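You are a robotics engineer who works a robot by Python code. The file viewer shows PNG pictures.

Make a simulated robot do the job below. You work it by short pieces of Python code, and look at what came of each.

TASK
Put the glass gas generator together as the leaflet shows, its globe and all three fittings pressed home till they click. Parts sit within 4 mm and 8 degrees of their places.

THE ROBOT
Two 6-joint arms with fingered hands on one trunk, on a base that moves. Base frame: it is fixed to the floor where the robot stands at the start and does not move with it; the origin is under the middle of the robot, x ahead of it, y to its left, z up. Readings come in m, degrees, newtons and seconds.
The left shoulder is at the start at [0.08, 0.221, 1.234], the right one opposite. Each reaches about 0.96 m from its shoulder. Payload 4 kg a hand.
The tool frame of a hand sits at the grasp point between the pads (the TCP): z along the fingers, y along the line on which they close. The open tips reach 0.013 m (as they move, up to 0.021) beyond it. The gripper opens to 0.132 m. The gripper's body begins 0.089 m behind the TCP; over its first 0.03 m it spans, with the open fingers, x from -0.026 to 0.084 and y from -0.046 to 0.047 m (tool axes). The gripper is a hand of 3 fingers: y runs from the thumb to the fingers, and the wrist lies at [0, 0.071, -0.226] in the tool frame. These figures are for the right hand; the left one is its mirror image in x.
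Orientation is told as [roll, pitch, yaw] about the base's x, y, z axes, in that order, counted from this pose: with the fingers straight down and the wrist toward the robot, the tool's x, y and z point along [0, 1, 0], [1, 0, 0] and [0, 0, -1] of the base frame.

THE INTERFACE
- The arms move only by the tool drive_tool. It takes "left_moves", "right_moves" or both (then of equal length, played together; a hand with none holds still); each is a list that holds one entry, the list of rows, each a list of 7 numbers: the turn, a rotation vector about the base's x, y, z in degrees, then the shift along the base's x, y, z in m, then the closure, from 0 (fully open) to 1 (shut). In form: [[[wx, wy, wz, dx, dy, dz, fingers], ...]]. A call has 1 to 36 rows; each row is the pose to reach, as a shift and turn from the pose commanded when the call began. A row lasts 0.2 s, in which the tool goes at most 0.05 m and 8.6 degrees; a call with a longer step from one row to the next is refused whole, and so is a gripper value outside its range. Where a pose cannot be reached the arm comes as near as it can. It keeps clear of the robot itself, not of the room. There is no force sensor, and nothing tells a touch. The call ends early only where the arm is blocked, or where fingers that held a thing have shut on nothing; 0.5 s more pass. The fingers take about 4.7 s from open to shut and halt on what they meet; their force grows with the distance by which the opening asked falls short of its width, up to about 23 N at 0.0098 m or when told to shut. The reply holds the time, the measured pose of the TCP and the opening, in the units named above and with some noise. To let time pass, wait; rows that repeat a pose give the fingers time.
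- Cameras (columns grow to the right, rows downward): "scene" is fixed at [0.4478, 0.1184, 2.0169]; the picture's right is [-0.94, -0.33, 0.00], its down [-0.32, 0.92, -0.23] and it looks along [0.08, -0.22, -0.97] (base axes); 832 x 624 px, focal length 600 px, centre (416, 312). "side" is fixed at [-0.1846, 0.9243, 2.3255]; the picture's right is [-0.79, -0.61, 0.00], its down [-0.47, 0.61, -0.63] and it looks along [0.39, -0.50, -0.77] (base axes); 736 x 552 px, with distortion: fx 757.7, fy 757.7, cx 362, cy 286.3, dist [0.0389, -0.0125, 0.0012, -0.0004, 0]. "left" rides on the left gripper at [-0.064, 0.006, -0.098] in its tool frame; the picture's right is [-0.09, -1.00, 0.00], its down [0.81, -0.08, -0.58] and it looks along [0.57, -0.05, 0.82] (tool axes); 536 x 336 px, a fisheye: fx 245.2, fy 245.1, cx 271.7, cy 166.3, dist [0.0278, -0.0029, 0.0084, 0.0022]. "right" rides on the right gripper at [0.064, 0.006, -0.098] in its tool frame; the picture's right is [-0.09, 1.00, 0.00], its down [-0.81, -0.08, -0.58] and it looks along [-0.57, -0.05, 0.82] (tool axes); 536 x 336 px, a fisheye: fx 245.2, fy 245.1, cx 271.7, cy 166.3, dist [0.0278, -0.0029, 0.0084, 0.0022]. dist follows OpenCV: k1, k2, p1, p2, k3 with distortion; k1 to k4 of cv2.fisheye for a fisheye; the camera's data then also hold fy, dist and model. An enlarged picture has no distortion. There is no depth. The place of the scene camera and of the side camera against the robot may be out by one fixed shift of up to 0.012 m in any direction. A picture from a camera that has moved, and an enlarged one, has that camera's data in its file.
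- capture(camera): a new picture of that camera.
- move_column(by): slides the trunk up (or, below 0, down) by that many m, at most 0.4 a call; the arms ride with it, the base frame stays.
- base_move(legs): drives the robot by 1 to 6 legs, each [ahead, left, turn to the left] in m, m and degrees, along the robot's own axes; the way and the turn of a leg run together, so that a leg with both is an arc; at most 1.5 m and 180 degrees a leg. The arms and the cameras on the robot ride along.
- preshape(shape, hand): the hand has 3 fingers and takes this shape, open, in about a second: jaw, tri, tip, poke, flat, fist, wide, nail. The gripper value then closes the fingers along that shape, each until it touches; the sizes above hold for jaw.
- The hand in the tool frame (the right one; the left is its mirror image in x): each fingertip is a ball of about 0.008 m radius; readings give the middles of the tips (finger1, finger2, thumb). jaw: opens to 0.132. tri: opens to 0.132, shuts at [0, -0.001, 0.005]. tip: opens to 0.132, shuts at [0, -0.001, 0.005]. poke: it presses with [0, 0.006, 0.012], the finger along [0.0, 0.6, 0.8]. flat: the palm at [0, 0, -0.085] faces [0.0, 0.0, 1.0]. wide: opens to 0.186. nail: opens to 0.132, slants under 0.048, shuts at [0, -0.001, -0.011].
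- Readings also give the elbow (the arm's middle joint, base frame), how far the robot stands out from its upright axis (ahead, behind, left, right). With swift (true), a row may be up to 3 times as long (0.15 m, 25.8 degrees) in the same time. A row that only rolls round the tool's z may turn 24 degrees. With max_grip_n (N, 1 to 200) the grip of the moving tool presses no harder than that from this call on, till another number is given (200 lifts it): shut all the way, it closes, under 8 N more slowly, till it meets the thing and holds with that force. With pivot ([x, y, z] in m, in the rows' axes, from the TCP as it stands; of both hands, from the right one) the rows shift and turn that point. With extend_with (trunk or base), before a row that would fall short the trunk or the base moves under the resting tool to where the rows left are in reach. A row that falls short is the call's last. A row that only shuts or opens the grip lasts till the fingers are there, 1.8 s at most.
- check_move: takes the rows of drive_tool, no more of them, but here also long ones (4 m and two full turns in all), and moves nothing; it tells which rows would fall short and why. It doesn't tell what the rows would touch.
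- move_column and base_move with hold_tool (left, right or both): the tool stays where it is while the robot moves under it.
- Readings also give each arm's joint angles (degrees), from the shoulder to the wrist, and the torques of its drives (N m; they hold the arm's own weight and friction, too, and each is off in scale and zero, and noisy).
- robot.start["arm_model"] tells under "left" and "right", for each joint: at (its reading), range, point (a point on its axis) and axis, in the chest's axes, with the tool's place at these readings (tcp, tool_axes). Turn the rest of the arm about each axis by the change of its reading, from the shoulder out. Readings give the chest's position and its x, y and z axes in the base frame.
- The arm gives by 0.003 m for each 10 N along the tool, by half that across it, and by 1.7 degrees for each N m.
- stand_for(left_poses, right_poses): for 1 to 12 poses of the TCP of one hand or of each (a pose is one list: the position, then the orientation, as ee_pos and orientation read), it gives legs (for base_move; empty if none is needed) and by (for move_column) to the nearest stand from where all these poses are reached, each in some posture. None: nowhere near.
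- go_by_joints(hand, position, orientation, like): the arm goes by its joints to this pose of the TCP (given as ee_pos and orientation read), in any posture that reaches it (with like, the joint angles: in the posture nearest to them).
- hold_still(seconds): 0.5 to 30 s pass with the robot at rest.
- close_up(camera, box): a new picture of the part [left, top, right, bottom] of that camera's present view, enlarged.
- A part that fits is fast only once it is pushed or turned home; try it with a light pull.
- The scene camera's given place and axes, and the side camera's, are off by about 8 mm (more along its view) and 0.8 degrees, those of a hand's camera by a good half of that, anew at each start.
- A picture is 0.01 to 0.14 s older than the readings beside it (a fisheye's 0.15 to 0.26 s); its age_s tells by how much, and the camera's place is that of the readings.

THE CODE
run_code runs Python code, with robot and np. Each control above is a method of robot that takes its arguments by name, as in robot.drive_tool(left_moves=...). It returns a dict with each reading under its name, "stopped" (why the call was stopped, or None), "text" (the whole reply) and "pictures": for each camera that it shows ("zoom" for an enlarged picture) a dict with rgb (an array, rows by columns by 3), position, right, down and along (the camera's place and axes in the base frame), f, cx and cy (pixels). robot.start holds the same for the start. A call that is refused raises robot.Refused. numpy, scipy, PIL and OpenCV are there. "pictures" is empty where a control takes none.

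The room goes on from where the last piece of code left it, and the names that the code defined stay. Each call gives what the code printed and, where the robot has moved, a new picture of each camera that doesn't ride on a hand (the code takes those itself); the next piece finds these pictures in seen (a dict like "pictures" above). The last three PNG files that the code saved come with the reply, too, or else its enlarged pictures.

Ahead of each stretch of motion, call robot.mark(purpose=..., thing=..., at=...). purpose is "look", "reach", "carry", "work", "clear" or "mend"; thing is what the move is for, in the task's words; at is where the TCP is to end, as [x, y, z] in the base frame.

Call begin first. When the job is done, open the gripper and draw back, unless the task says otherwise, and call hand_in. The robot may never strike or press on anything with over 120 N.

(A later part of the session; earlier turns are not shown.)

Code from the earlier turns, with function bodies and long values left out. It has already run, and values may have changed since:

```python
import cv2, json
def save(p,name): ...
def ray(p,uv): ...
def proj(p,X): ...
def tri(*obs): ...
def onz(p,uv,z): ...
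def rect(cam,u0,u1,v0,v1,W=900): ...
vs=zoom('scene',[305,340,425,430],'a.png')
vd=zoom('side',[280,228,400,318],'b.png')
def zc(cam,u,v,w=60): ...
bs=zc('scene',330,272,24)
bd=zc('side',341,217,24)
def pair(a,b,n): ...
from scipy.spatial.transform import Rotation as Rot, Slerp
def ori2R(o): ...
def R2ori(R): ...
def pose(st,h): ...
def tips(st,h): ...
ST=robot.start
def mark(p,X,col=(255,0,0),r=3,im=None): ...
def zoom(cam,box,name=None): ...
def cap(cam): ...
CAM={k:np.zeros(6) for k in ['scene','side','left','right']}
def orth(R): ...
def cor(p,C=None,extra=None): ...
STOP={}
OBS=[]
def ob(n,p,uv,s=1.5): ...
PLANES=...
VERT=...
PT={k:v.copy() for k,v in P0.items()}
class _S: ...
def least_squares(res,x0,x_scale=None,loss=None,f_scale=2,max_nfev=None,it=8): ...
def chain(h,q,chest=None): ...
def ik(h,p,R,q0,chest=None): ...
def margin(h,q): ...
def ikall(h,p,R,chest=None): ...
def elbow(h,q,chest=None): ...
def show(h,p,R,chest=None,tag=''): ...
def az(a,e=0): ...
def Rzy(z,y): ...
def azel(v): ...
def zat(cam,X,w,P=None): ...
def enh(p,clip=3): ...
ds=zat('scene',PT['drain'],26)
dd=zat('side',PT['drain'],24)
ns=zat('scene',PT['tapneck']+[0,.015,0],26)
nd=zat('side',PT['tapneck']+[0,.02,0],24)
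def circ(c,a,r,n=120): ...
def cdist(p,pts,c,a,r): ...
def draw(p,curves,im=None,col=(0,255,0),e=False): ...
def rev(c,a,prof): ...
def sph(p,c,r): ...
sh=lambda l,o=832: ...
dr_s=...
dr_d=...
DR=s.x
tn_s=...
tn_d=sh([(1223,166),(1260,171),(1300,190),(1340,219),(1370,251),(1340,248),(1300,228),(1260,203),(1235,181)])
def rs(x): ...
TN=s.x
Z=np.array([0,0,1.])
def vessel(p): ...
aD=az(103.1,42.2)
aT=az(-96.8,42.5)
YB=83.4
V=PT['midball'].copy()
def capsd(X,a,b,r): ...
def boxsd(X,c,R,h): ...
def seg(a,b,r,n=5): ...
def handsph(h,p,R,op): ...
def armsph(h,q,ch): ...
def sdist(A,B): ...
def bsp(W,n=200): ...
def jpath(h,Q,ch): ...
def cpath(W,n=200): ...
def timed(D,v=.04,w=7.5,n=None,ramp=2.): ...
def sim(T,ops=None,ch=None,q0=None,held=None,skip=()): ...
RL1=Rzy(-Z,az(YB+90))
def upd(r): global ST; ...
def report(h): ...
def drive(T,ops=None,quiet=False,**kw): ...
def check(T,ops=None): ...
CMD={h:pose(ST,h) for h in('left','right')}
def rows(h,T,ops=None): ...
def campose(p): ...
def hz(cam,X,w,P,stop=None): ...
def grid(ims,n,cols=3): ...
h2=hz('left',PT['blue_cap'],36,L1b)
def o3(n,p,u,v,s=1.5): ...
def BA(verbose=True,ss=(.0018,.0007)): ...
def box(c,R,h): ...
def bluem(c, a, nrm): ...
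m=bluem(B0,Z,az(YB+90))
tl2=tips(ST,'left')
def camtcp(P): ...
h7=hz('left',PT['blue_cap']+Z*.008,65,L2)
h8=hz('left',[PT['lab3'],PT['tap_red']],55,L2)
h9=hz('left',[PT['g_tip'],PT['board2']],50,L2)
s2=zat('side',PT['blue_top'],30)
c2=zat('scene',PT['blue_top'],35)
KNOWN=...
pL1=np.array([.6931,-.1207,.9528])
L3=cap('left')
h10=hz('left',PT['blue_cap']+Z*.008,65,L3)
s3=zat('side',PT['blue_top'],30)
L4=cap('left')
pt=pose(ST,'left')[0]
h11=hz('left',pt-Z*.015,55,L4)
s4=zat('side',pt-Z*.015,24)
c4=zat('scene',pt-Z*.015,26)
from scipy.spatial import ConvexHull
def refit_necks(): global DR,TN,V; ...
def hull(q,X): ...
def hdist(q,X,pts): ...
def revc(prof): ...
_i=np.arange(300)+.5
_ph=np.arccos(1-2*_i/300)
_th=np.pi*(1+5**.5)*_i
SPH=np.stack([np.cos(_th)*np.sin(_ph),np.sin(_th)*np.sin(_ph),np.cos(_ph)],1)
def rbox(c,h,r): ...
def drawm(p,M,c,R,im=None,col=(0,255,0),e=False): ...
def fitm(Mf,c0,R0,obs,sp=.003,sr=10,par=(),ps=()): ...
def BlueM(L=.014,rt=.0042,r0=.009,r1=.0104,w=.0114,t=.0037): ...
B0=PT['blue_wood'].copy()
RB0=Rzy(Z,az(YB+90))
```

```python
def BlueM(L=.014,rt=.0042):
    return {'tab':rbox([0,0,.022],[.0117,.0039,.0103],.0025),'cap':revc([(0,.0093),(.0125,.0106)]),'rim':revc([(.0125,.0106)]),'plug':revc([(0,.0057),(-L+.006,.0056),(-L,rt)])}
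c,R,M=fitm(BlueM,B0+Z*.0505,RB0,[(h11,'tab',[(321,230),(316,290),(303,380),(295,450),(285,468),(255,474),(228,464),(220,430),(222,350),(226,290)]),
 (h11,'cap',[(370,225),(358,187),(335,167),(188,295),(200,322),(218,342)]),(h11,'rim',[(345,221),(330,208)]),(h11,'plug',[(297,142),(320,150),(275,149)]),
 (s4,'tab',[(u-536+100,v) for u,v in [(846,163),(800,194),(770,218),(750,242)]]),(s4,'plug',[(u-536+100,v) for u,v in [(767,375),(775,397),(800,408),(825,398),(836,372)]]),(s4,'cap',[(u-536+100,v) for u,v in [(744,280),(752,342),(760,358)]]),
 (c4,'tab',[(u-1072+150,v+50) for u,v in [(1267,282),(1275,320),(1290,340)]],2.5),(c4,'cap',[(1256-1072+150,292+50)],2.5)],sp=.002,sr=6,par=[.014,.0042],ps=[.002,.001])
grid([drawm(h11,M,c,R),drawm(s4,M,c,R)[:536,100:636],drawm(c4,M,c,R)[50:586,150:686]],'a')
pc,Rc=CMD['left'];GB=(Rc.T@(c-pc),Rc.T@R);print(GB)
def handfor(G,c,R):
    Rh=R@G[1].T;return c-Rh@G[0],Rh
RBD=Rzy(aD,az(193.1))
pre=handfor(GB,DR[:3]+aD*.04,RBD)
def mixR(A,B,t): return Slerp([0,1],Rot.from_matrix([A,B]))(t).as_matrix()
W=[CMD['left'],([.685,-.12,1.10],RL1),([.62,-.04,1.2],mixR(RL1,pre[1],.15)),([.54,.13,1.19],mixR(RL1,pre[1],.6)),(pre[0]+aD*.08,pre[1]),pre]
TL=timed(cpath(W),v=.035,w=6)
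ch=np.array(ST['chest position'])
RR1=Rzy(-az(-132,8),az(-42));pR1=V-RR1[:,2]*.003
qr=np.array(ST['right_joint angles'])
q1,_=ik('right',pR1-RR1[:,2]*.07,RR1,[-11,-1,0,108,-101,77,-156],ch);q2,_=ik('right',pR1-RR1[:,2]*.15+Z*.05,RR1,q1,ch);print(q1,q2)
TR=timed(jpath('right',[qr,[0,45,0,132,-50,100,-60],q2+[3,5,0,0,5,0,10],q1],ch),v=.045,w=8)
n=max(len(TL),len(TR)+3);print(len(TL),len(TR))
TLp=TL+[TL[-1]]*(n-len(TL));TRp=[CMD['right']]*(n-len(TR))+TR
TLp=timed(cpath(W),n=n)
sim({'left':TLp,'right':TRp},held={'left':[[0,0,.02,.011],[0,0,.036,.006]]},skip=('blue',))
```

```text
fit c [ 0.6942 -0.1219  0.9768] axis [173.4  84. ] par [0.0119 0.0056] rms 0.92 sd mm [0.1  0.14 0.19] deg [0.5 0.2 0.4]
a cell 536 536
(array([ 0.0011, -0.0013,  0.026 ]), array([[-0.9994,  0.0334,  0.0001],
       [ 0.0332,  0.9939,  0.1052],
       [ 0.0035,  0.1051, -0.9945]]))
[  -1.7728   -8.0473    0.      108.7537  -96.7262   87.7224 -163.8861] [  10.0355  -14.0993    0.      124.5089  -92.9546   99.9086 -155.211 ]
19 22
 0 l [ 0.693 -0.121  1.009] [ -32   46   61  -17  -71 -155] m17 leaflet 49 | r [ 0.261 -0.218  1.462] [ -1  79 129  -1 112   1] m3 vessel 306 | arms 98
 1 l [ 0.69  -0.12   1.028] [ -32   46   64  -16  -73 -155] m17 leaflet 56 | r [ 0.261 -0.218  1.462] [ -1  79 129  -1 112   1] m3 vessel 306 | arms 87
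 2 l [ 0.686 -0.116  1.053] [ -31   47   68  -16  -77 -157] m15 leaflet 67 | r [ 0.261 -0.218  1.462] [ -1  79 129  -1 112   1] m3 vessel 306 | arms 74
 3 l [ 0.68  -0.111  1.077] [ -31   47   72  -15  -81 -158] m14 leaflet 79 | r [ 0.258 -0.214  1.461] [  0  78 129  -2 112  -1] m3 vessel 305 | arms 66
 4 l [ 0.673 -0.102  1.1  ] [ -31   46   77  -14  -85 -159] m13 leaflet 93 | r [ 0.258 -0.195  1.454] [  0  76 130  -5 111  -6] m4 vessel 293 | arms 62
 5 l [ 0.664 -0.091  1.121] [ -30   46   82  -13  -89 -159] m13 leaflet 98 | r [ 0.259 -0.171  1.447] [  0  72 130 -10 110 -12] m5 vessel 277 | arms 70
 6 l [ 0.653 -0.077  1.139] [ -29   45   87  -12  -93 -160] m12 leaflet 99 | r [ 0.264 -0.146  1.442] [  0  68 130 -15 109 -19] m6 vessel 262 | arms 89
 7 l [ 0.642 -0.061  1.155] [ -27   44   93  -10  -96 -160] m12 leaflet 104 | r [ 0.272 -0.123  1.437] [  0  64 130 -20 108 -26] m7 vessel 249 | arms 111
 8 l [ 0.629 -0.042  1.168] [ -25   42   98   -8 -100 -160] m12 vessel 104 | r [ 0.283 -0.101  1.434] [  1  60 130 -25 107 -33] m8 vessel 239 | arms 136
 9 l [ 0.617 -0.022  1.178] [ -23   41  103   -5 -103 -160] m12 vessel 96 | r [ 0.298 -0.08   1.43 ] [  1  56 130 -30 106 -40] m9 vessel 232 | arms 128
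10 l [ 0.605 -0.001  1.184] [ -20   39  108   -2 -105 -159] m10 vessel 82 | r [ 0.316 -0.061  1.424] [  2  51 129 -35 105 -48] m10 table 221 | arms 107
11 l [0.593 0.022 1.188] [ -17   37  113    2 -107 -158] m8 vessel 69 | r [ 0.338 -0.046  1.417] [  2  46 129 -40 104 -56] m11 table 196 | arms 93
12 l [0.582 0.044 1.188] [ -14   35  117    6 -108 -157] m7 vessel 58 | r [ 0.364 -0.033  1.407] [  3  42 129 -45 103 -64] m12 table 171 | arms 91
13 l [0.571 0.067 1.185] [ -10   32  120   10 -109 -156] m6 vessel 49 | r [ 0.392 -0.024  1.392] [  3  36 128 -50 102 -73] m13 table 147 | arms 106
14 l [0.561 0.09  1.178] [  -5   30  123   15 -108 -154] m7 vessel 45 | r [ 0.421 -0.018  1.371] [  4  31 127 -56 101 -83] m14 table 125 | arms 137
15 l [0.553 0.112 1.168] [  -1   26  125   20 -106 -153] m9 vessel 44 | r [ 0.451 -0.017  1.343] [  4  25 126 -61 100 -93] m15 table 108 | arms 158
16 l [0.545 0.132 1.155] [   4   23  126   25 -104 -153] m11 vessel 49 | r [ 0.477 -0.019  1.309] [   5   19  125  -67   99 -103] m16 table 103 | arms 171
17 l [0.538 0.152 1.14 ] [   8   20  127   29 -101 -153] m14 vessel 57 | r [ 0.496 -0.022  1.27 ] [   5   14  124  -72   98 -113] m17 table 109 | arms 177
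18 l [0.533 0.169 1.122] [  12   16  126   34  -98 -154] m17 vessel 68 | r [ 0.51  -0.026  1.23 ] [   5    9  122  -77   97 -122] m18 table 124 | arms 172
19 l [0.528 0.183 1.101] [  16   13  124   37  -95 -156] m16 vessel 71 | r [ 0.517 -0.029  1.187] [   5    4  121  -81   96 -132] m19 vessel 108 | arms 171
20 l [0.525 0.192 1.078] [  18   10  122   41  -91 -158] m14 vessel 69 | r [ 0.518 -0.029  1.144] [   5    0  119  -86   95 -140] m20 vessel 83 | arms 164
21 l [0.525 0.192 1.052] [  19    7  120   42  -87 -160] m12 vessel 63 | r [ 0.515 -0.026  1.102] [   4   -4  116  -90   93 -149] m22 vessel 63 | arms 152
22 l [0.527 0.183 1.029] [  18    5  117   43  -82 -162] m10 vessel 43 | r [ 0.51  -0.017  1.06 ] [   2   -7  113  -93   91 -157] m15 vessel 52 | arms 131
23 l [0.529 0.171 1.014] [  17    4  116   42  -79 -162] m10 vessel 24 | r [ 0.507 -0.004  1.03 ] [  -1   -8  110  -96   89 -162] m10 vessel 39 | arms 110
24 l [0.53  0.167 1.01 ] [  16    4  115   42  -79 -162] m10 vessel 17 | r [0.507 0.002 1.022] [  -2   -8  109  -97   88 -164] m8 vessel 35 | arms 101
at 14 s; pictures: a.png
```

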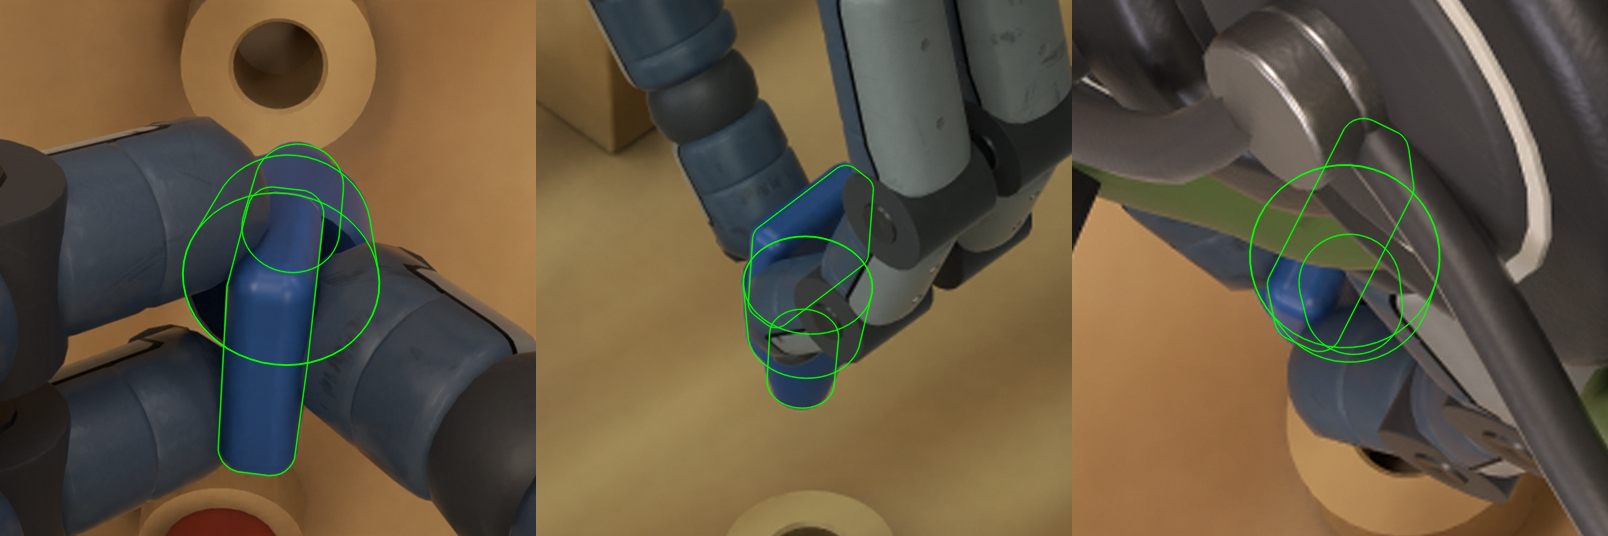

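```python
RR1=Rzy(-az(-132,10),az(-42));pR1=V-RR1[:,2]*.002
q0,_=ik('right',pR1,RR1,q1,ch);q1,_=ik('right',pR1-RR1[:,2]*.06,RR1,q0,ch);q2,_=ik('right',pR1-RR1[:,2]*.13+Z*.05,RR1,q1,ch);print(q0,q1,q2)
TR=timed(jpath('right',[qr,[2,45,0,130,-50,98,-60],q2+[2,4,0,0,5,0,10],q1,q0],ch),v=.045,w=8,ramp=3)
n=len(TR)+3
TRp=[CMD['right']]*(n-len(TR))+TR
TLp=timed(cpath(W),n=n-3)+[pre]*3
sim({'left':TLp,'right':TRp},held={'left':[[0,0,.02,.011],[0,0,.036,.006]]},skip=('blue',))
check({'left':TLp,'right':TRp})
```

```text
[  -9.5618   -0.0186    0.      100.1198  -99.6625   80.5032 -161.9532] [  -3.3052   -6.6024    0.      108.7539  -98.5691   86.8894 -160.8975] [   6.2427  -11.6905    0.      124.0616  -95.394    97.2111 -151.8943]
 0 l [ 0.692 -0.121  1.009] [ -32   46   61  -17  -71 -155] m17 leaflet 49 | r [ 0.261 -0.218  1.462] [ -1  79 129  -1 112   1] m3 vessel 306 | arms 98
 1 l [ 0.69  -0.119  1.029] [ -32   46   64  -16  -74 -156] m16 leaflet 56 | r [ 0.261 -0.218  1.462] [ -1  79 129  -1 112   1] m3 vessel 306 | arms 86
 2 l [ 0.686 -0.116  1.055] [ -31   47   68  -16  -78 -157] m15 leaflet 68 | r [ 0.261 -0.218  1.462] [ -1  79 129  -1 112   1] m3 vessel 306 | arms 73
 3 l [ 0.679 -0.11   1.08 ] [ -31   47   73  -15  -82 -158] m14 leaflet 81 | r [ 0.258 -0.216  1.462] [  0  79 129  -1 112  -1] m3 vessel 307 | arms 66
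 4 l [ 0.671 -0.1    1.104] [ -30   46   78  -14  -86 -159] m13 leaflet 96 | r [ 0.257 -0.204  1.458] [  0  77 129  -4 111  -4] m4 vessel 299 | arms 62
 5 l [ 0.661 -0.088  1.125] [ -30   45   83  -13  -90 -160] m12 leaflet 98 | r [ 0.258 -0.184  1.452] [  0  74 129  -8 110  -9] m5 vessel 286 | arms 69
 6 l [ 0.65  -0.073  1.144] [ -28   45   89  -11  -94 -160] m12 leaflet 100 | r [ 0.26  -0.16   1.447] [  0  70 129 -13 108 -15] m7 vessel 272 | arms 89
 7 l [ 0.638 -0.055  1.159] [ -27   43   94   -9  -98 -160] m12 leaflet 107 | r [ 0.266 -0.135  1.444] [  0  67 129 -18 107 -22] m8 vessel 258 | arms 114
 8 l [ 0.625 -0.035  1.172] [ -25   42  100   -7 -101 -160] m12 vessel 101 | r [ 0.276 -0.112  1.441] [  1  63 129 -23 106 -28] m9 vessel 247 | arms 141
 9 l [ 0.612 -0.013  1.181] [ -22   40  105   -4 -104 -160] m11 vessel 90 | r [ 0.289 -0.09   1.439] [  1  59 129 -28 105 -35] m10 vessel 238 | arms 143
10 l [0.6   0.009 1.186] [ -19   38  110   -1 -106 -159] m9 vessel 76 | r [ 0.306 -0.069  1.436] [  1  55 129 -33 104 -42] m11 vessel 231 | arms 125
11 l [0.587 0.033 1.188] [ -15   36  115    4 -108 -158] m7 vessel 63 | r [ 0.327 -0.051  1.431] [  2  50 129 -38 102 -50] m13 table 215 | arms 113
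12 l [0.576 0.057 1.187] [ -11   34  119    8 -109 -156] m6 vessel 53 | r [ 0.352 -0.036  1.423] [  2  45 129 -44 101 -58] m14 table 190 | arms 112
13 l [0.565 0.081 1.181] [  -7   31  122   13 -108 -155] m7 vessel 46 | r [ 0.381 -0.024  1.411] [  3  40 128 -49 100 -66] m15 table 166 | arms 125
14 l [0.556 0.104 1.172] [  -2   28  125   18 -107 -154] m8 vessel 44 | r [ 0.411 -0.016  1.394] [  3  35 128 -55  99 -75] m16 table 142 | arms 152
15 l [0.547 0.126 1.16 ] [   2   24  126   23 -105 -153] m10 vessel 47 | r [ 0.443 -0.012  1.368] [  3  29 127 -61  98 -85] m17 table 120 | arms 177
16 l [0.54  0.146 1.144] [   7   21  127   28 -102 -153] m13 vessel 55 | r [ 0.471 -0.012  1.335] [  4  23 126 -66  97 -95] m18 table 106 | arms 186
17 l [0.534 0.165 1.126] [  11   17  126   33  -99 -154] m16 vessel 66 | r [ 0.493 -0.014  1.298] [   4   18  125  -71   97 -104] m18 table 104 | arms 205
18 l [0.529 0.181 1.105] [  15   14  125   37  -95 -156] m16 vessel 71 | r [ 0.509 -0.018  1.257] [   4   12  124  -76   96 -114] m19 table 112 | arms 202
19 l [0.526 0.191 1.081] [  18   10  123   40  -91 -158] m14 vessel 69 | r [ 0.518 -0.02   1.215] [   4    7  122  -81   95 -123] m20 vessel 123 | arms 196
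20 l [0.525 0.192 1.055] [  19    7  120   42  -87 -160] m12 vessel 63 | r [ 0.522 -0.02   1.171] [   3    3  120  -85   94 -132] m21 vessel 93 | arms 184
21 l [0.527 0.183 1.03 ] [  18    5  117   43  -83 -162] m10 vessel 44 | r [ 0.523 -0.017  1.128] [   2   -1  118  -89   93 -141] m22 vessel 66 | arms 159
22 l [0.529 0.171 1.014] [  17    4  116   42  -80 -162] m10 vessel 24 | r [ 0.522 -0.009  1.085] [   0   -4  114  -93   91 -149] m23 vessel 47 | arms 126
23 l [0.53  0.167 1.01 ] [  16    4  115   42  -79 -162] m10 vessel 17 | r [0.526 0.008 1.045] [  -3   -5  110  -97   87 -156] m16 vessel 33 | arms 91
24 l [0.53  0.167 1.01 ] [  16    4  115   42  -79 -162] m10 vessel 17 | r [0.538 0.032 1.021] [  -6   -3  104  -99   84 -161] m11 vessel 20 | arms 60
25 l [0.53  0.167 1.01 ] [  16    4  115   42  -79 -162] m10 vessel 17 | r [0.549 0.048 1.013] [  -9   -1  101 -100   81 -162] m10 vessel 16 | arms 40
26 l [0.53  0.167 1.01 ] [  16    4  115   42  -79 -162] m10 vessel 17 | r [0.554 0.054 1.012] [ -10    0  100 -100   81 -162] m10 vessel 13 | arms 33
every row is in reach
left fingertips at the last pose, as now bent (base frame): [[0.519, 0.17, 0.999], [0.522, 0.154, 1.017], [0.539, 0.166, 1.008]]
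right fingertips at the last pose, as now bent (base frame): [[0.612, 0.009, 1.024], [0.609, 0.006, 1.0], [0.499, 0.106, 1.012]]
at 14 s; pictures: scene, side
```

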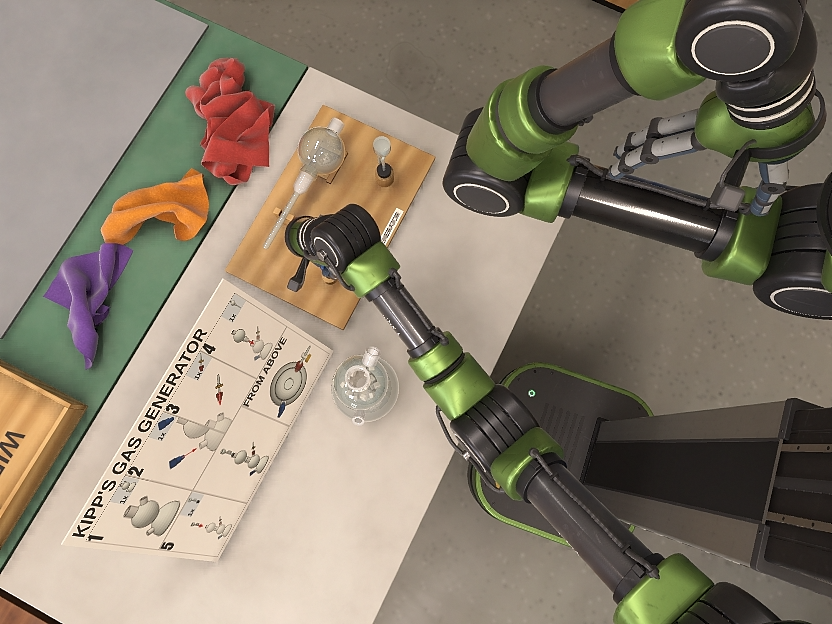

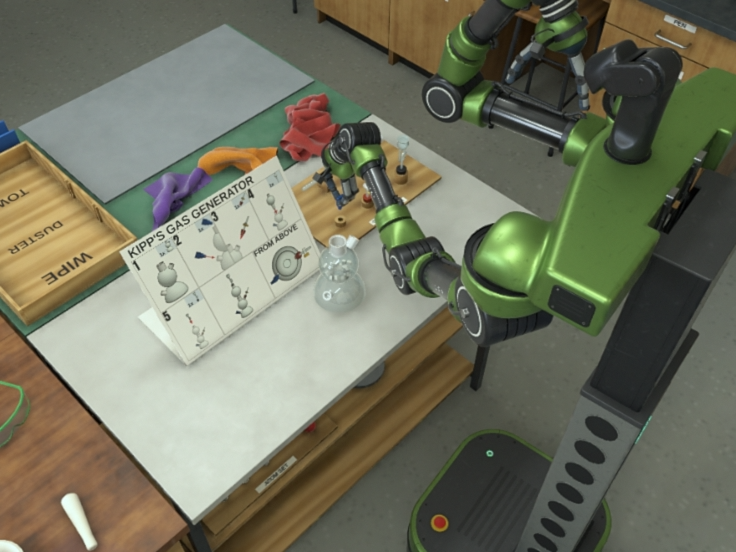

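```python
q1,_=ik('right',pR1-RR1[:,2]*.085,RR1,q0,ch);q2,_=ik('right',pR1-RR1[:,2]*.14+Z*.02,RR1,q1,ch)
TR=timed(jpath('right',[qr,[2,45,0,130,-50,98,-60],q2+[2,2,0,0,3,0,5],q1,q0],ch),v=.04,w=8,ramp=4)
n=len(TR)+2
TRp=[CMD['right']]*(n-len(TR))+TR
TLp=timed(cpath(W),n=n-4)+[pre]*4
import io,contextlib
def simq(*a,last=8,**k):
    f=io.StringIO()
    with contextlib.redirect_stdout(f): q=sim(*a,**k)
    print('\n'.join(f.getvalue().splitlines()[-last:]));return q
simq({'left':TLp,'right':TRp},skip=('blue',))
r=check({'left':TLp,'right':TRp})
assert r['text'].startswith('every row')
robot.mark(purpose='carry',thing='blue stopper',at=[float(x) for x in pre[0]])
drive({'left':TLp,'right':TRp})
L5=cap('left');L5['stop']='l5';R5=cap('right');R5['stop']='r5';print(camtcp(L5),camtcp(R5))
def big(p,s=1.5): return cv2.resize(p['rgb'],None,fx=s,fy=s,interpolation=cv2.INTER_CUBIC)
pair(big(L5),big(R5),'a')
tr5=tips(ST,'right');tl5=tips(ST,'left')
c5=zat('scene',V+[0,.03,0],85);s5=zat('side',V+[0,.03,0],70)
pair(mark(cor(c5),np.vstack([tr5,tl5])),mark(cor(s5),np.vstack([tr5,tl5])),'b')
```

```text
21 l [0.525 0.192 1.052] [  19    7  120   42  -87 -160] m12 vessel 82 | r [ 0.516 -0.032  1.146] [   5    0  120  -86   96 -138] m19 vessel 85 | arms 179
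22 l [0.527 0.183 1.029] [  18    5  117   43  -82 -162] m10 vessel 67 | r [ 0.512 -0.03   1.108] [   4   -4  118  -90   94 -145] m21 vessel 68 | arms 161
23 l [0.529 0.171 1.014] [  17    4  116   42  -79 -162] m10 vessel 51 | r [ 0.508 -0.023  1.07 ] [   3   -6  115  -94   93 -152] m20 vessel 56 | arms 135
24 l [0.53  0.167 1.01 ] [  16    4  115   42  -79 -162] m10 vessel 45 | r [ 0.513 -0.004  1.038] [  -1   -7  111  -97   89 -158] m14 vessel 40 | arms 105
25 l [0.53  0.167 1.01 ] [  16    4  115   42  -79 -162] m10 vessel 45 | r [0.529 0.02  1.021] [  -5   -4  106  -99   85 -161] m11 vessel 24 | arms 74
26 l [0.53  0.167 1.01 ] [  16    4  115   42  -79 -162] m10 vessel 45 | r [0.543 0.039 1.015] [  -7   -2  103  -99   83 -162] m10 vessel 18 | arms 51
27 l [0.53  0.167 1.01 ] [  16    4  115   42  -79 -162] m10 vessel 45 | r [0.551 0.05  1.013] [  -9   -1  101 -100   81 -162] m10 vessel 15 | arms 37
28 l [0.53  0.167 1.01 ] [  16    4  115   42  -79 -162] m10 vessel 45 | r [0.554 0.054 1.012] [ -10    0  100 -100   81 -162] m10 vessel 13 | arms 33
every row is in reach
left fingertips at the last pose, as now bent (base frame): [[0.519, 0.17, 0.999], [0.522, 0.154, 1.017], [0.539, 0.166, 1.008]]
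right fingertips at the last pose, as now bent (base frame): [[0.612, 0.009, 1.024], [0.609, 0.006, 1.0], [0.499, 0.106, 1.012]]
t=21.3 left p [0.5297 0.1676 1.0105] err mm [-0.8  1.   0.9] tool [-0.1  0.7 -1.4] deg [0.1  0.28 0.15] open 0.0045
   q [15.9, 3.7, 0.0, 115.7, 41.5, -79.2, -161.8] tau [-0.64, 11.48, -0.41, 7.28, 0.51, 0.59, 0.16] tips [[-0.0128, 0.011, 0.0045], [0.0129, 0.0096, 0.005], [0.0003, -0.0088, 0.0036]] chest [0.0021, 0.001, 1.4035]
t=21.3 right p [0.5519 0.0537 1.0132] err mm [-1.7 -0.4  1.3] tool [ 1.  -1.  -1.7] deg [0.06 0.22 0.1 ] open 0.1317
   q [-9.3, -0.3, 0.0, 100.7, -99.6, 81.0, -161.5] tau [1.33, 8.15, -1.94, 6.31, 1.05, 0.12, 0.08] tips [[0.0117, 0.0742, 0.0046], [-0.0117, 0.0744, 0.0048], [0.0, -0.0753, 0.004]] chest [0.0021, 0.001, 1.4035]
[0.5301 0.1683 1.0108] [0.552  0.0513 1.0136]
at 21 s; pictures: scene, side, a.png, b.png
```

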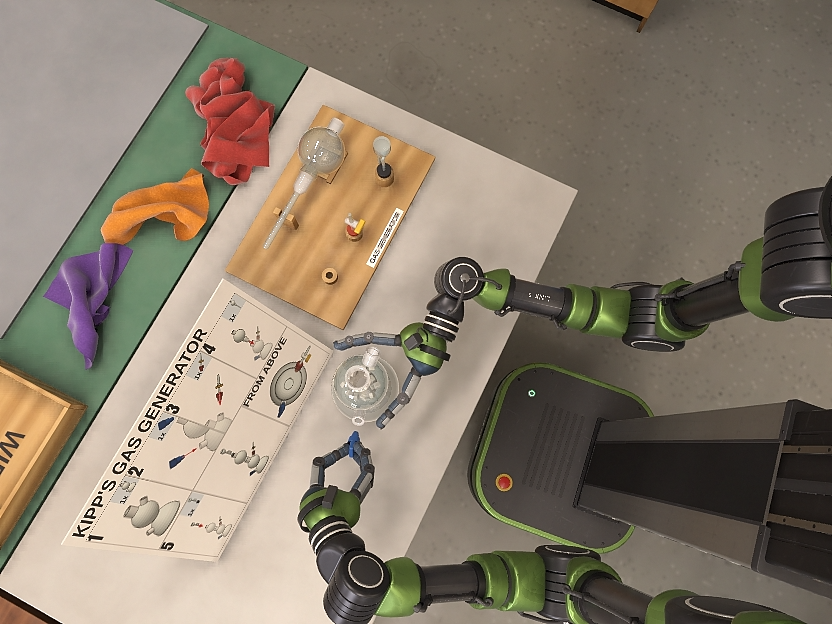

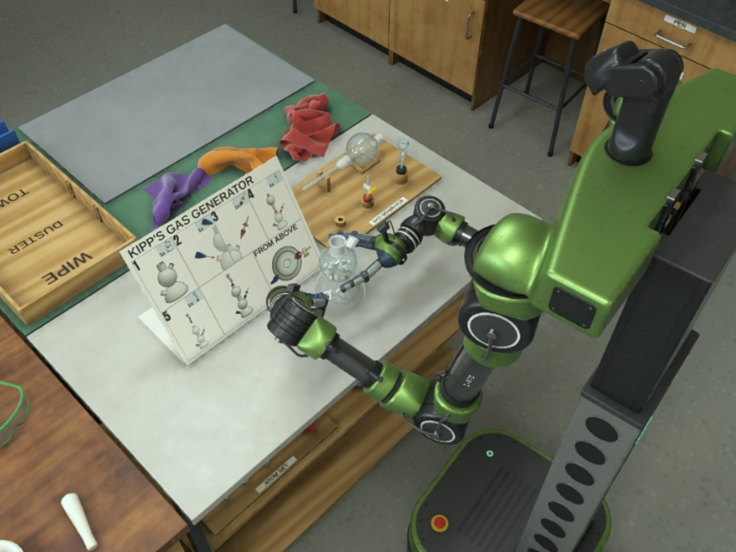

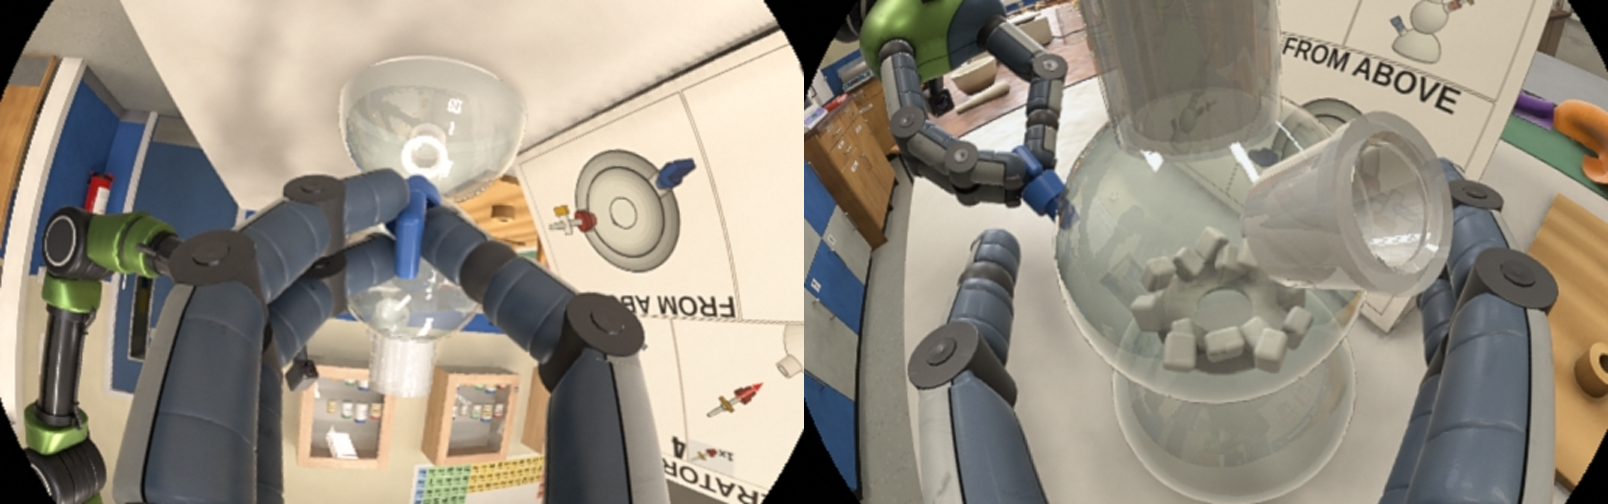

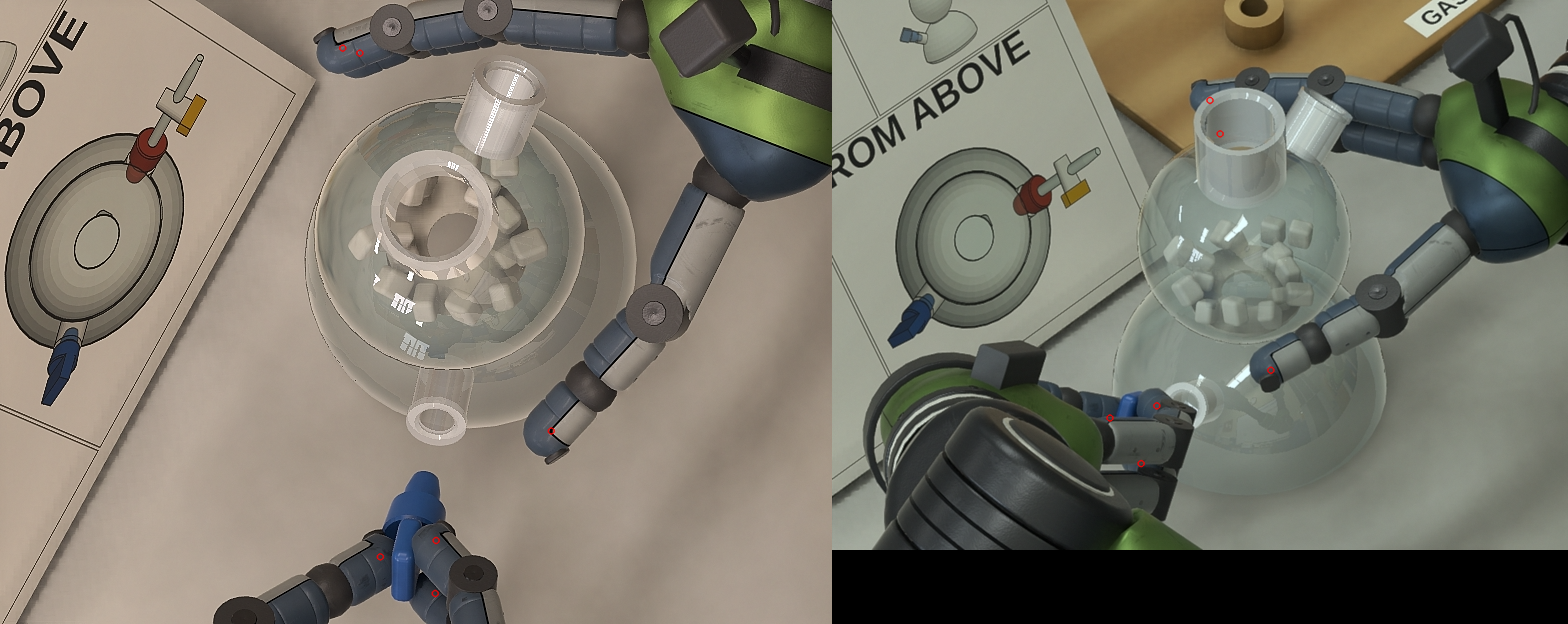

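```python
h12=hz('left',DR[:3]+aD*.015,45,L5);h13=hz('left',PT['BR'],40,L5);h14=hz('left',PT['neck_top']-Z*.02,50,L5)
grid([draw(h12,rev(DR[:3],aD,[(0,DR[3])]),e=0),mark(cor(h13),[PT['BR'],PT['blue_wood']]),draw(h14,rev(PT['neck_top'],Z,[(0,.0194)])+rev(TN[:3],aT,[(0,TN[3])]))],'a')
r1=hz('right',TN[:3]-aT*.005,85,R5);r2=hz('right',V,115,R5);r3=hz('right',DR[:3]+aD*.04,40,R5)
r4=hz('right',tr5[2],40,R5);r5=hz('right',PT['BR'],30,R5);r6=hz('right',PT['blue_wood'],25,R5)
grid([draw(r1,rev(TN[:3],aT,[(0,TN[3]),(-.024,.0125)])),draw(r2,[sph(r2,V,.0465)]),r3,mark(cor(r4),tr5),mark(cor(r5),[PT['BR']]),mark(cor(r6),[PT['blue_wood']])],'b')
c6=zat('scene',DR[:3]+aD*.025,36);save(c6,'c.png')
```

```text
a cell 536 536
b cell 536 536
at 21 s; pictures: a.png, b.png, c.png
```

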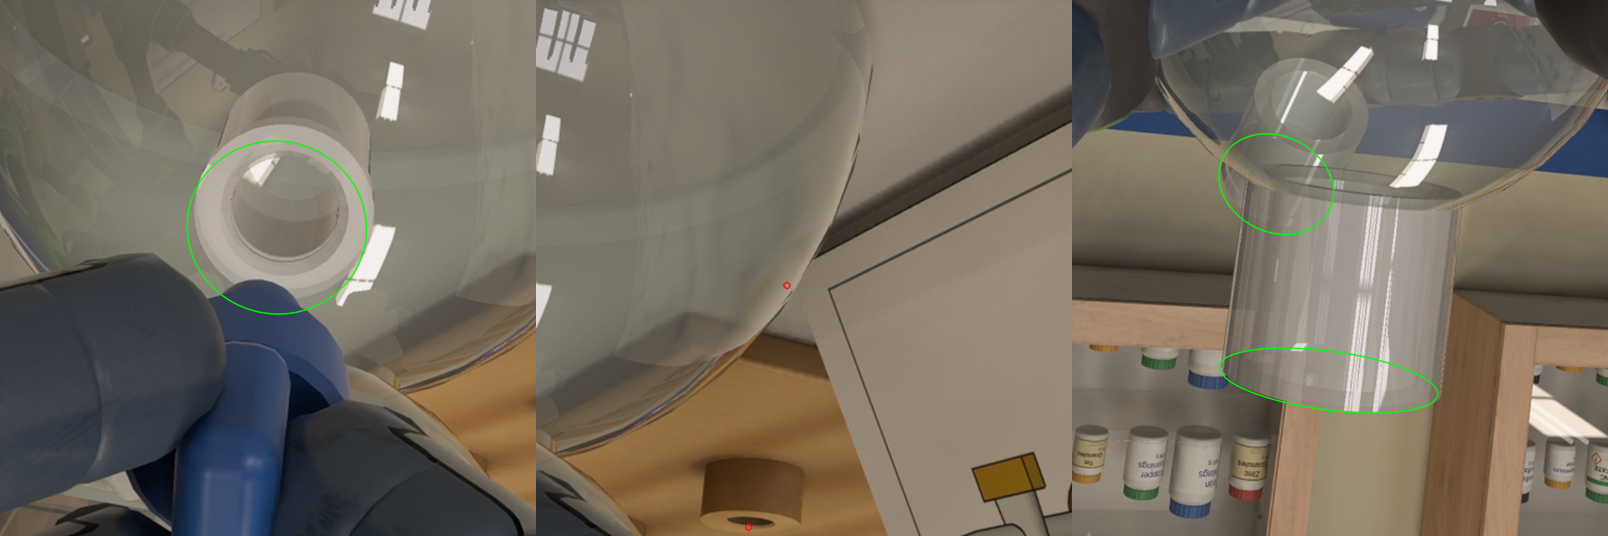

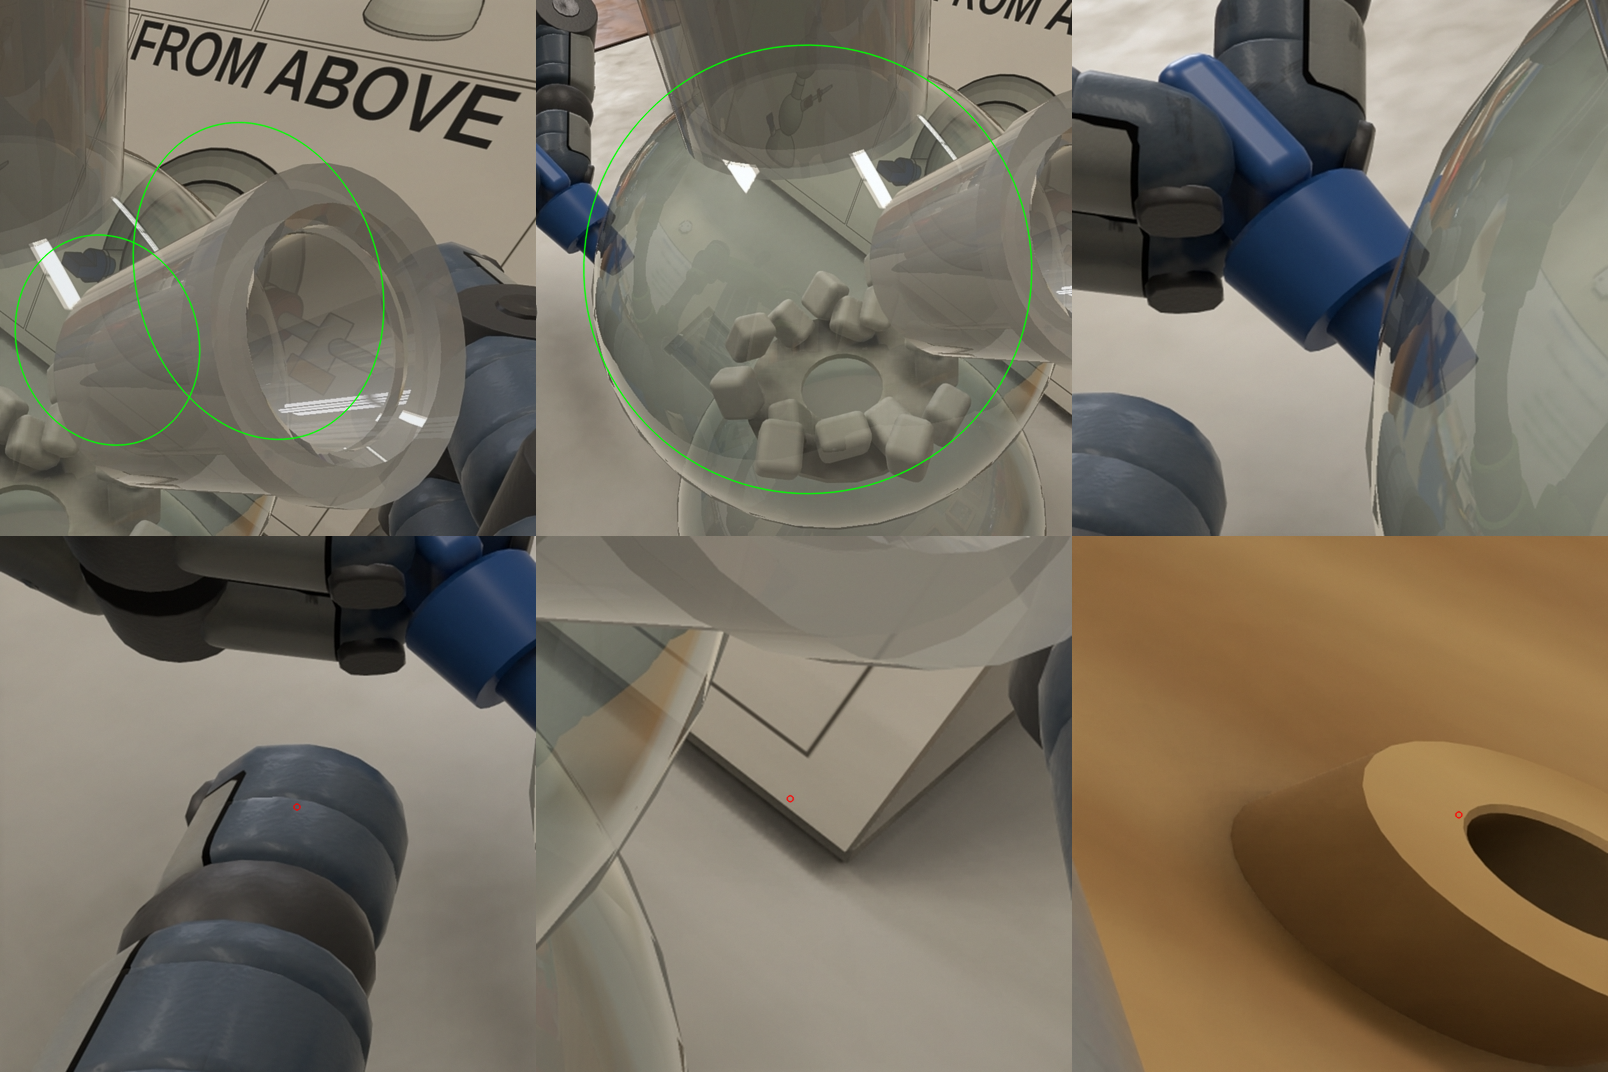

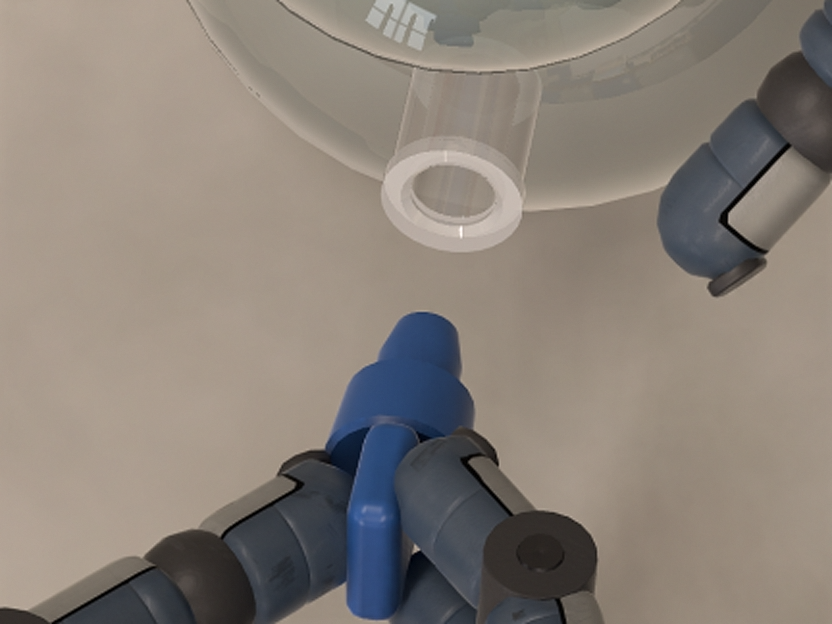

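```python
OBS[:]=[o for o in OBS if o[0] not in('drain','tapneck','neck_top','midball')]
o3('BR',h13,792,273,3);o3('blue_wood',h13,751,520,2);o3('BR',r5,847,852,3)
KNOWN+=[(tr5[2],c6,(715,220),7),(tr5[0],c5,(341,47),4),(tr5[2],s5,(1269-832,367),4),(tr5[0],s5,(1208-832,98),4)]
CO=[('drain',ds,dr_s,2),('drain',dd,dr_d,2),('drain',h12,[(194,212),(374,215),(283,124),(222,147),(347,150)],2),
 ('tapneck',ns,tn_s,2.5),('tapneck',nd,tn_d,3),('tapneck',r1,[(325,163),(375,175),(420,222),(452,285),(465,360),(455,430),(420,487),(365,508)],4),
 ('neck_top',nd,sh([(908,262),(1174,264),(1042,164),(1042,361)]),1.5),('neck_top',vs,[(277,260),(449,262),(363,176),(362,347)],1),('neck_top',ns,[(14,600),(220,405),(411,590),(75,462),(350,455)],2),('neck_top',h14,sh([(1220,368),(1441,392),(1360,412)],1072),2),
 ('midball',vs,[(196,290),(387,102),(579,295),(385,487)],1),('midball',vd,[(233,215),(484,218),(358,341)],1),('midball',r2,sh([(596,300),(612,205),(650,138),(625,410),(700,492),(820,527),(940,497),(1020,420)],536),3)]
SH=dict(rD=.0108,rT=.013,rN=.0194,rB=.0465,azT=np.radians(-96.8),elT=np.radians(42.5),elD=np.radians(42.2))
def BA(verbose=True,ss=(.0018,.0008)):
    names=sorted({o[0] for o in OBS+CO});cams=list(CAM);stops=sorted({o[1]['stop'] for o in OBS+CO if 'stop' in o[1]})
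    for n in names:
        if n not in PT:
            oo=[(cor(o[1]),o[2]) for o in OBS if o[0]==n]
            PT[n]=tri(*oo)[0] if len(oo)>1 else onz(oo[0][0],oo[0][1],.91)
    x0=np.concatenate([CAM[c] for c in cams]+[STOP.get(s,np.zeros(6)) for s in stops]+[PT[n] for n in names]+[list(SH.values())])
    nc=6*(len(cams)+len(stops));memo={}
    def un(x):
        return {c:x[6*i:6*i+6] for i,c in enumerate(cams)},{s:x[24+6*i:30+6*i] for i,s in enumerate(stops)},{n:x[nc+3*i:nc+3*i+3] for i,n in enumerate(names)},dict(zip(SH,x[-len(SH):]))
    def res(x):
        C,S,Pn,H=un(x);r=[]
        def key(p): return (id(p),(C[p['cam']]+S.get(p.get('stop'),0)).tobytes())
        def g(p):
            k=key(p)
            if k not in memo: memo[k]=cor(p,C,S.get(p.get('stop'),np.zeros(6)))
            return memo[k]
        def pj(p,X):
            k=(key(p),np.array(X).tobytes())
            if k not in memo: memo[k]=proj(g(p),X)[0]
            return memo[k]
        for n,p,uv,s in OBS: r.append((pj(p,Pn[n])-uv)/s)
        for X,p,uv,s in KNOWN: r.append((pj(p,X)-uv)/s)
        for i,(n,p,pts,s) in enumerate(CO):
            k=(i,key(p),Pn[n].tobytes(),x[-len(SH):].tobytes())
            if k not in memo:
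                q=g(p);c=Pn[n]
                if n=='midball':
                    d=c-q['position'];D=np.linalg.norm(d);a=d/D;rr=H['rB'];c=c-a*rr*rr/D;rr=rr*np.sqrt(1-(rr/D)**2)
                else: a,rr={'drain':(az(103.1,np.degrees(H['elD'])),H['rD']),'tapneck':(az(*np.degrees([H['azT'],H['elT']])),H['rT']),'neck_top':(Z,H['rN'])}[n]
                memo[k]=cdist(q,pts,c,a,rr)/s
            r.append(memo[k])
        for c in cams:
            sr,stt=(.014,.012) if c in('scene','side') else (.007,.004)
            r.append(C[c]/np.array([sr]*3+[stt]*3))
        for s in stops: r.append(S[s]/np.array([ss[0]]*3+[ss[1]]*3))
        for k,l in PLANES.items():
            z=np.array([Pn[n][2] for n in l if n in Pn]);r.append((z-z.mean())/.0005)
        for a,b,s in VERT: r.append((Pn[a]-Pn[b])[:2]/s)
        return np.concatenate(r)
    sol=least_squares(res,x0,loss='soft_l1',f_scale=2,it=7)
    C,S,Pn,H=un(sol.x);CAM.update(C);STOP.update(S);PT.update(Pn);SH.update(H)
    r=res(sol.x);cov=np.linalg.pinv(sol.jac.T@sol.jac);sd=np.sqrt(np.diag(cov))
    if verbose:
        for c in cams: print(c,np.degrees(C[c][:3]).round(2),(C[c][3:]*1000).round(1))
        for s in stops: print(s,np.degrees(S[s][:3]).round(2),(S[s][3:]*1000).round(1))
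        for i,n in enumerate(names):
            if verbose is True or n in verbose: print(n,Pn[n],(sd[nc+3*i:nc+3*i+3]*1000).round(1))
        for i,o in enumerate(OBS+KNOWN):
            e=r[2*i:2*i+2]
            if np.linalg.norm(e)>2.2: print('  big',i,o[0],o[1]['cam'],(e*o[3]).round(1))
        j=2*len(OBS+KNOWN)
        for o in CO: print('  ',o[0],o[1]['cam'],(r[j:j+len(o[2])]*o[3]).round(1));j+=len(o[2])
        print({k:round(float(v if k[0]=='r' else np.degrees(v)),4) for k,v in H.items()},'rms',np.sqrt(np.mean(r**2)))
BA(['drain','tapneck','neck_top','midball','tap_red','g_ball','fun_top','blue_wood'])
print(azel(PT['tapneck']-PT['midball']),azel(PT['drain']-PT['midball']))
```

```text
scene [-1.02  0.56 -0.45] [  2.4   0.5 -15.2]
side [-0.07 -0.25 -0.14] [ 4.5 -0.3 -2.1]
left [-0.27  0.29 -0.18] [-2.  -0.5  6.8]
right [-0.26 -0.17  0.67] [-0.1 -3.3 10.6]
l1 [ 0.01  0.02 -0.01] [ 0.4 -0.4  0.5]
l2 [-0.03  0.03  0.02] [ 0.3  0.3 -0.3]
l4 [ 0.02 -0.02 -0.  ] [-0.3 -0.4 -0.1]
l5 [-0.02 -0.01 -0.02] [-0.5  0.4  0.1]
r5 [ 0.05 -0.08 -0.02] [-0.7 -0.7  0.5]
blue_wood [ 0.6932 -0.1212  0.925 ] [0.5 0.5 1. ]
drain [0.5404 0.1174 0.9647] [0.3 0.3 0.6]
fun_top [ 0.6655 -0.3493  1.0532] [0.6 0.9 1.3]
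g_ball [ 0.7927 -0.3426  0.9567] [0.9 1.  1.1]
midball [0.5548 0.055  1.0108] [0.3 0.4 0.8]
neck_top [0.5547 0.0549 1.0861] [0.4 0.4 0.7]
tap_red [ 0.6814 -0.2197  0.9388] [0.4 0.6 0.8]
tapneck [0.5486 0.0033 1.0579] [0.3 0.4 0.7]
   drain scene [-1.   2.   1.7  0.1 -2.1 -2.4  0.7  1.3  1.1 -0.4  0.  -1.6]
   drain side [ 0.  -0.8 -0.7  0.8  1.2 -0.1  0.2 -0.7 -0.9  0.5  0.9 -0.7]
   drain left [-0.3  0.2  0.2  0.1  0.1]
   tapneck scene [ 2.6 -1.  -1.4 -1.7 -0.6 -0.5 -0.2  0.2  0.1 -1.  -0.8 -1.4 -0.8  0.5]
   tapneck side [-1.7  1.9  4.1  1.8 -0.4  2.4  2.7  2.7  0.1]
   tapneck right [ 0.2  3.8 -0.7 -1.5 -1.3  0.4  3.2  1.7]
   neck_top side [-0.6 -1.2 -0.3 -0.3]
   neck_top scene [-0.2  0.4 -0.6 -0. ]
   neck_top scene [ 0.8 -0.3  0.   0.9  1.5]
   neck_top left [-0.6 -0.4  0.2]
   midball scene [ 0.2 -0.5  0.3  0.1]
   midball side [-0.7 -1.6 -0.3]
   midball right [ 2.4  1.5 -1.1  0.  -2.1  0.8  2.7  5.7]
{'rD': 0.0108, 'rT': 0.013, 'rN': 0.0195, 'rB': 0.0467, 'azT': -96.6297, 'elT': 42.8615, 'elD': 42.7229} rms 0.5144695709909186
[-96.8017  42.1809] [102.9918 -35.6862]
at 21 s; pictures: none, as the robot has not moved
```

```python
aD=az(103.1,42.5);aT=az(-96.8,42.5);V=PT['midball'].copy();DR=np.r_[PT['drain'],.0108];TN=np.r_[PT['tapneck'],.013]
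robot.mark(purpose='reach',thing='gas generator base (to steady it)',at=[float(x) for x in V])
p0,R_=CMD['right'];p1=p0+[.0012,.0003,-.0018]
ops=[.126,.12,.114,.108,.103,.098,.094,.09,.086,.082]
drive({'right':[(p0+(p1-p0)*min(1,(i+1)/5),R_) for i in range(len(ops))]},{'right':ops})
L6=cap('left');R6=cap('right');print(L6['position']-L5['position'],R6['position']-R5['position'])
c7=zat('scene',DR[:3]+aD*.025,36);c8=zat('scene',V,60);s8=zat('side',V,60)
def ves(p,dv=np.zeros(3)): return [c+dv for c in rev(DR[:3],aD,[(0,DR[3])])+rev(TN[:3],aT,[(0,TN[3])])+rev(PT['neck_top'],Z,[(0,.0195)])]+[sph(p,V+dv,.0467)]
pair(draw(c8,ves(c8)),draw(s8,ves(s8)),'a')
h15=hz('left',DR[:3]+aD*.03,55,L5)
for k in('position','right','down','along'): h15[k]=L5[k]
pair(draw(c7,ves(c7)),draw(h15,ves(h15)[:1]),'b')
```

```text
t=26.8 right p [0.5527 0.0529 1.0108] err mm [-2.1 -1.5  0.7] tool [ 0.2 -0.5 -2.6] deg [-0.01  0.14  0.1 ] open 0.0822
   q [-9.3, -0.1, 0.0, 100.3, -99.5, 80.8, -161.8] tau [1.44, 8.58, -2.09, 5.95, 1.0, -0.13, -0.03] tips [[0.0114, 0.0504, 0.0052], [-0.0123, 0.0489, 0.0053], [-0.0004, -0.0507, 0.004]] chest [0.0021, 0.0011, 1.4035]
[0.     0.0001 0.    ] [ 0.0015  0.0021 -0.0024]
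at 27 s; pictures: scene, side, a.png, b.png
```

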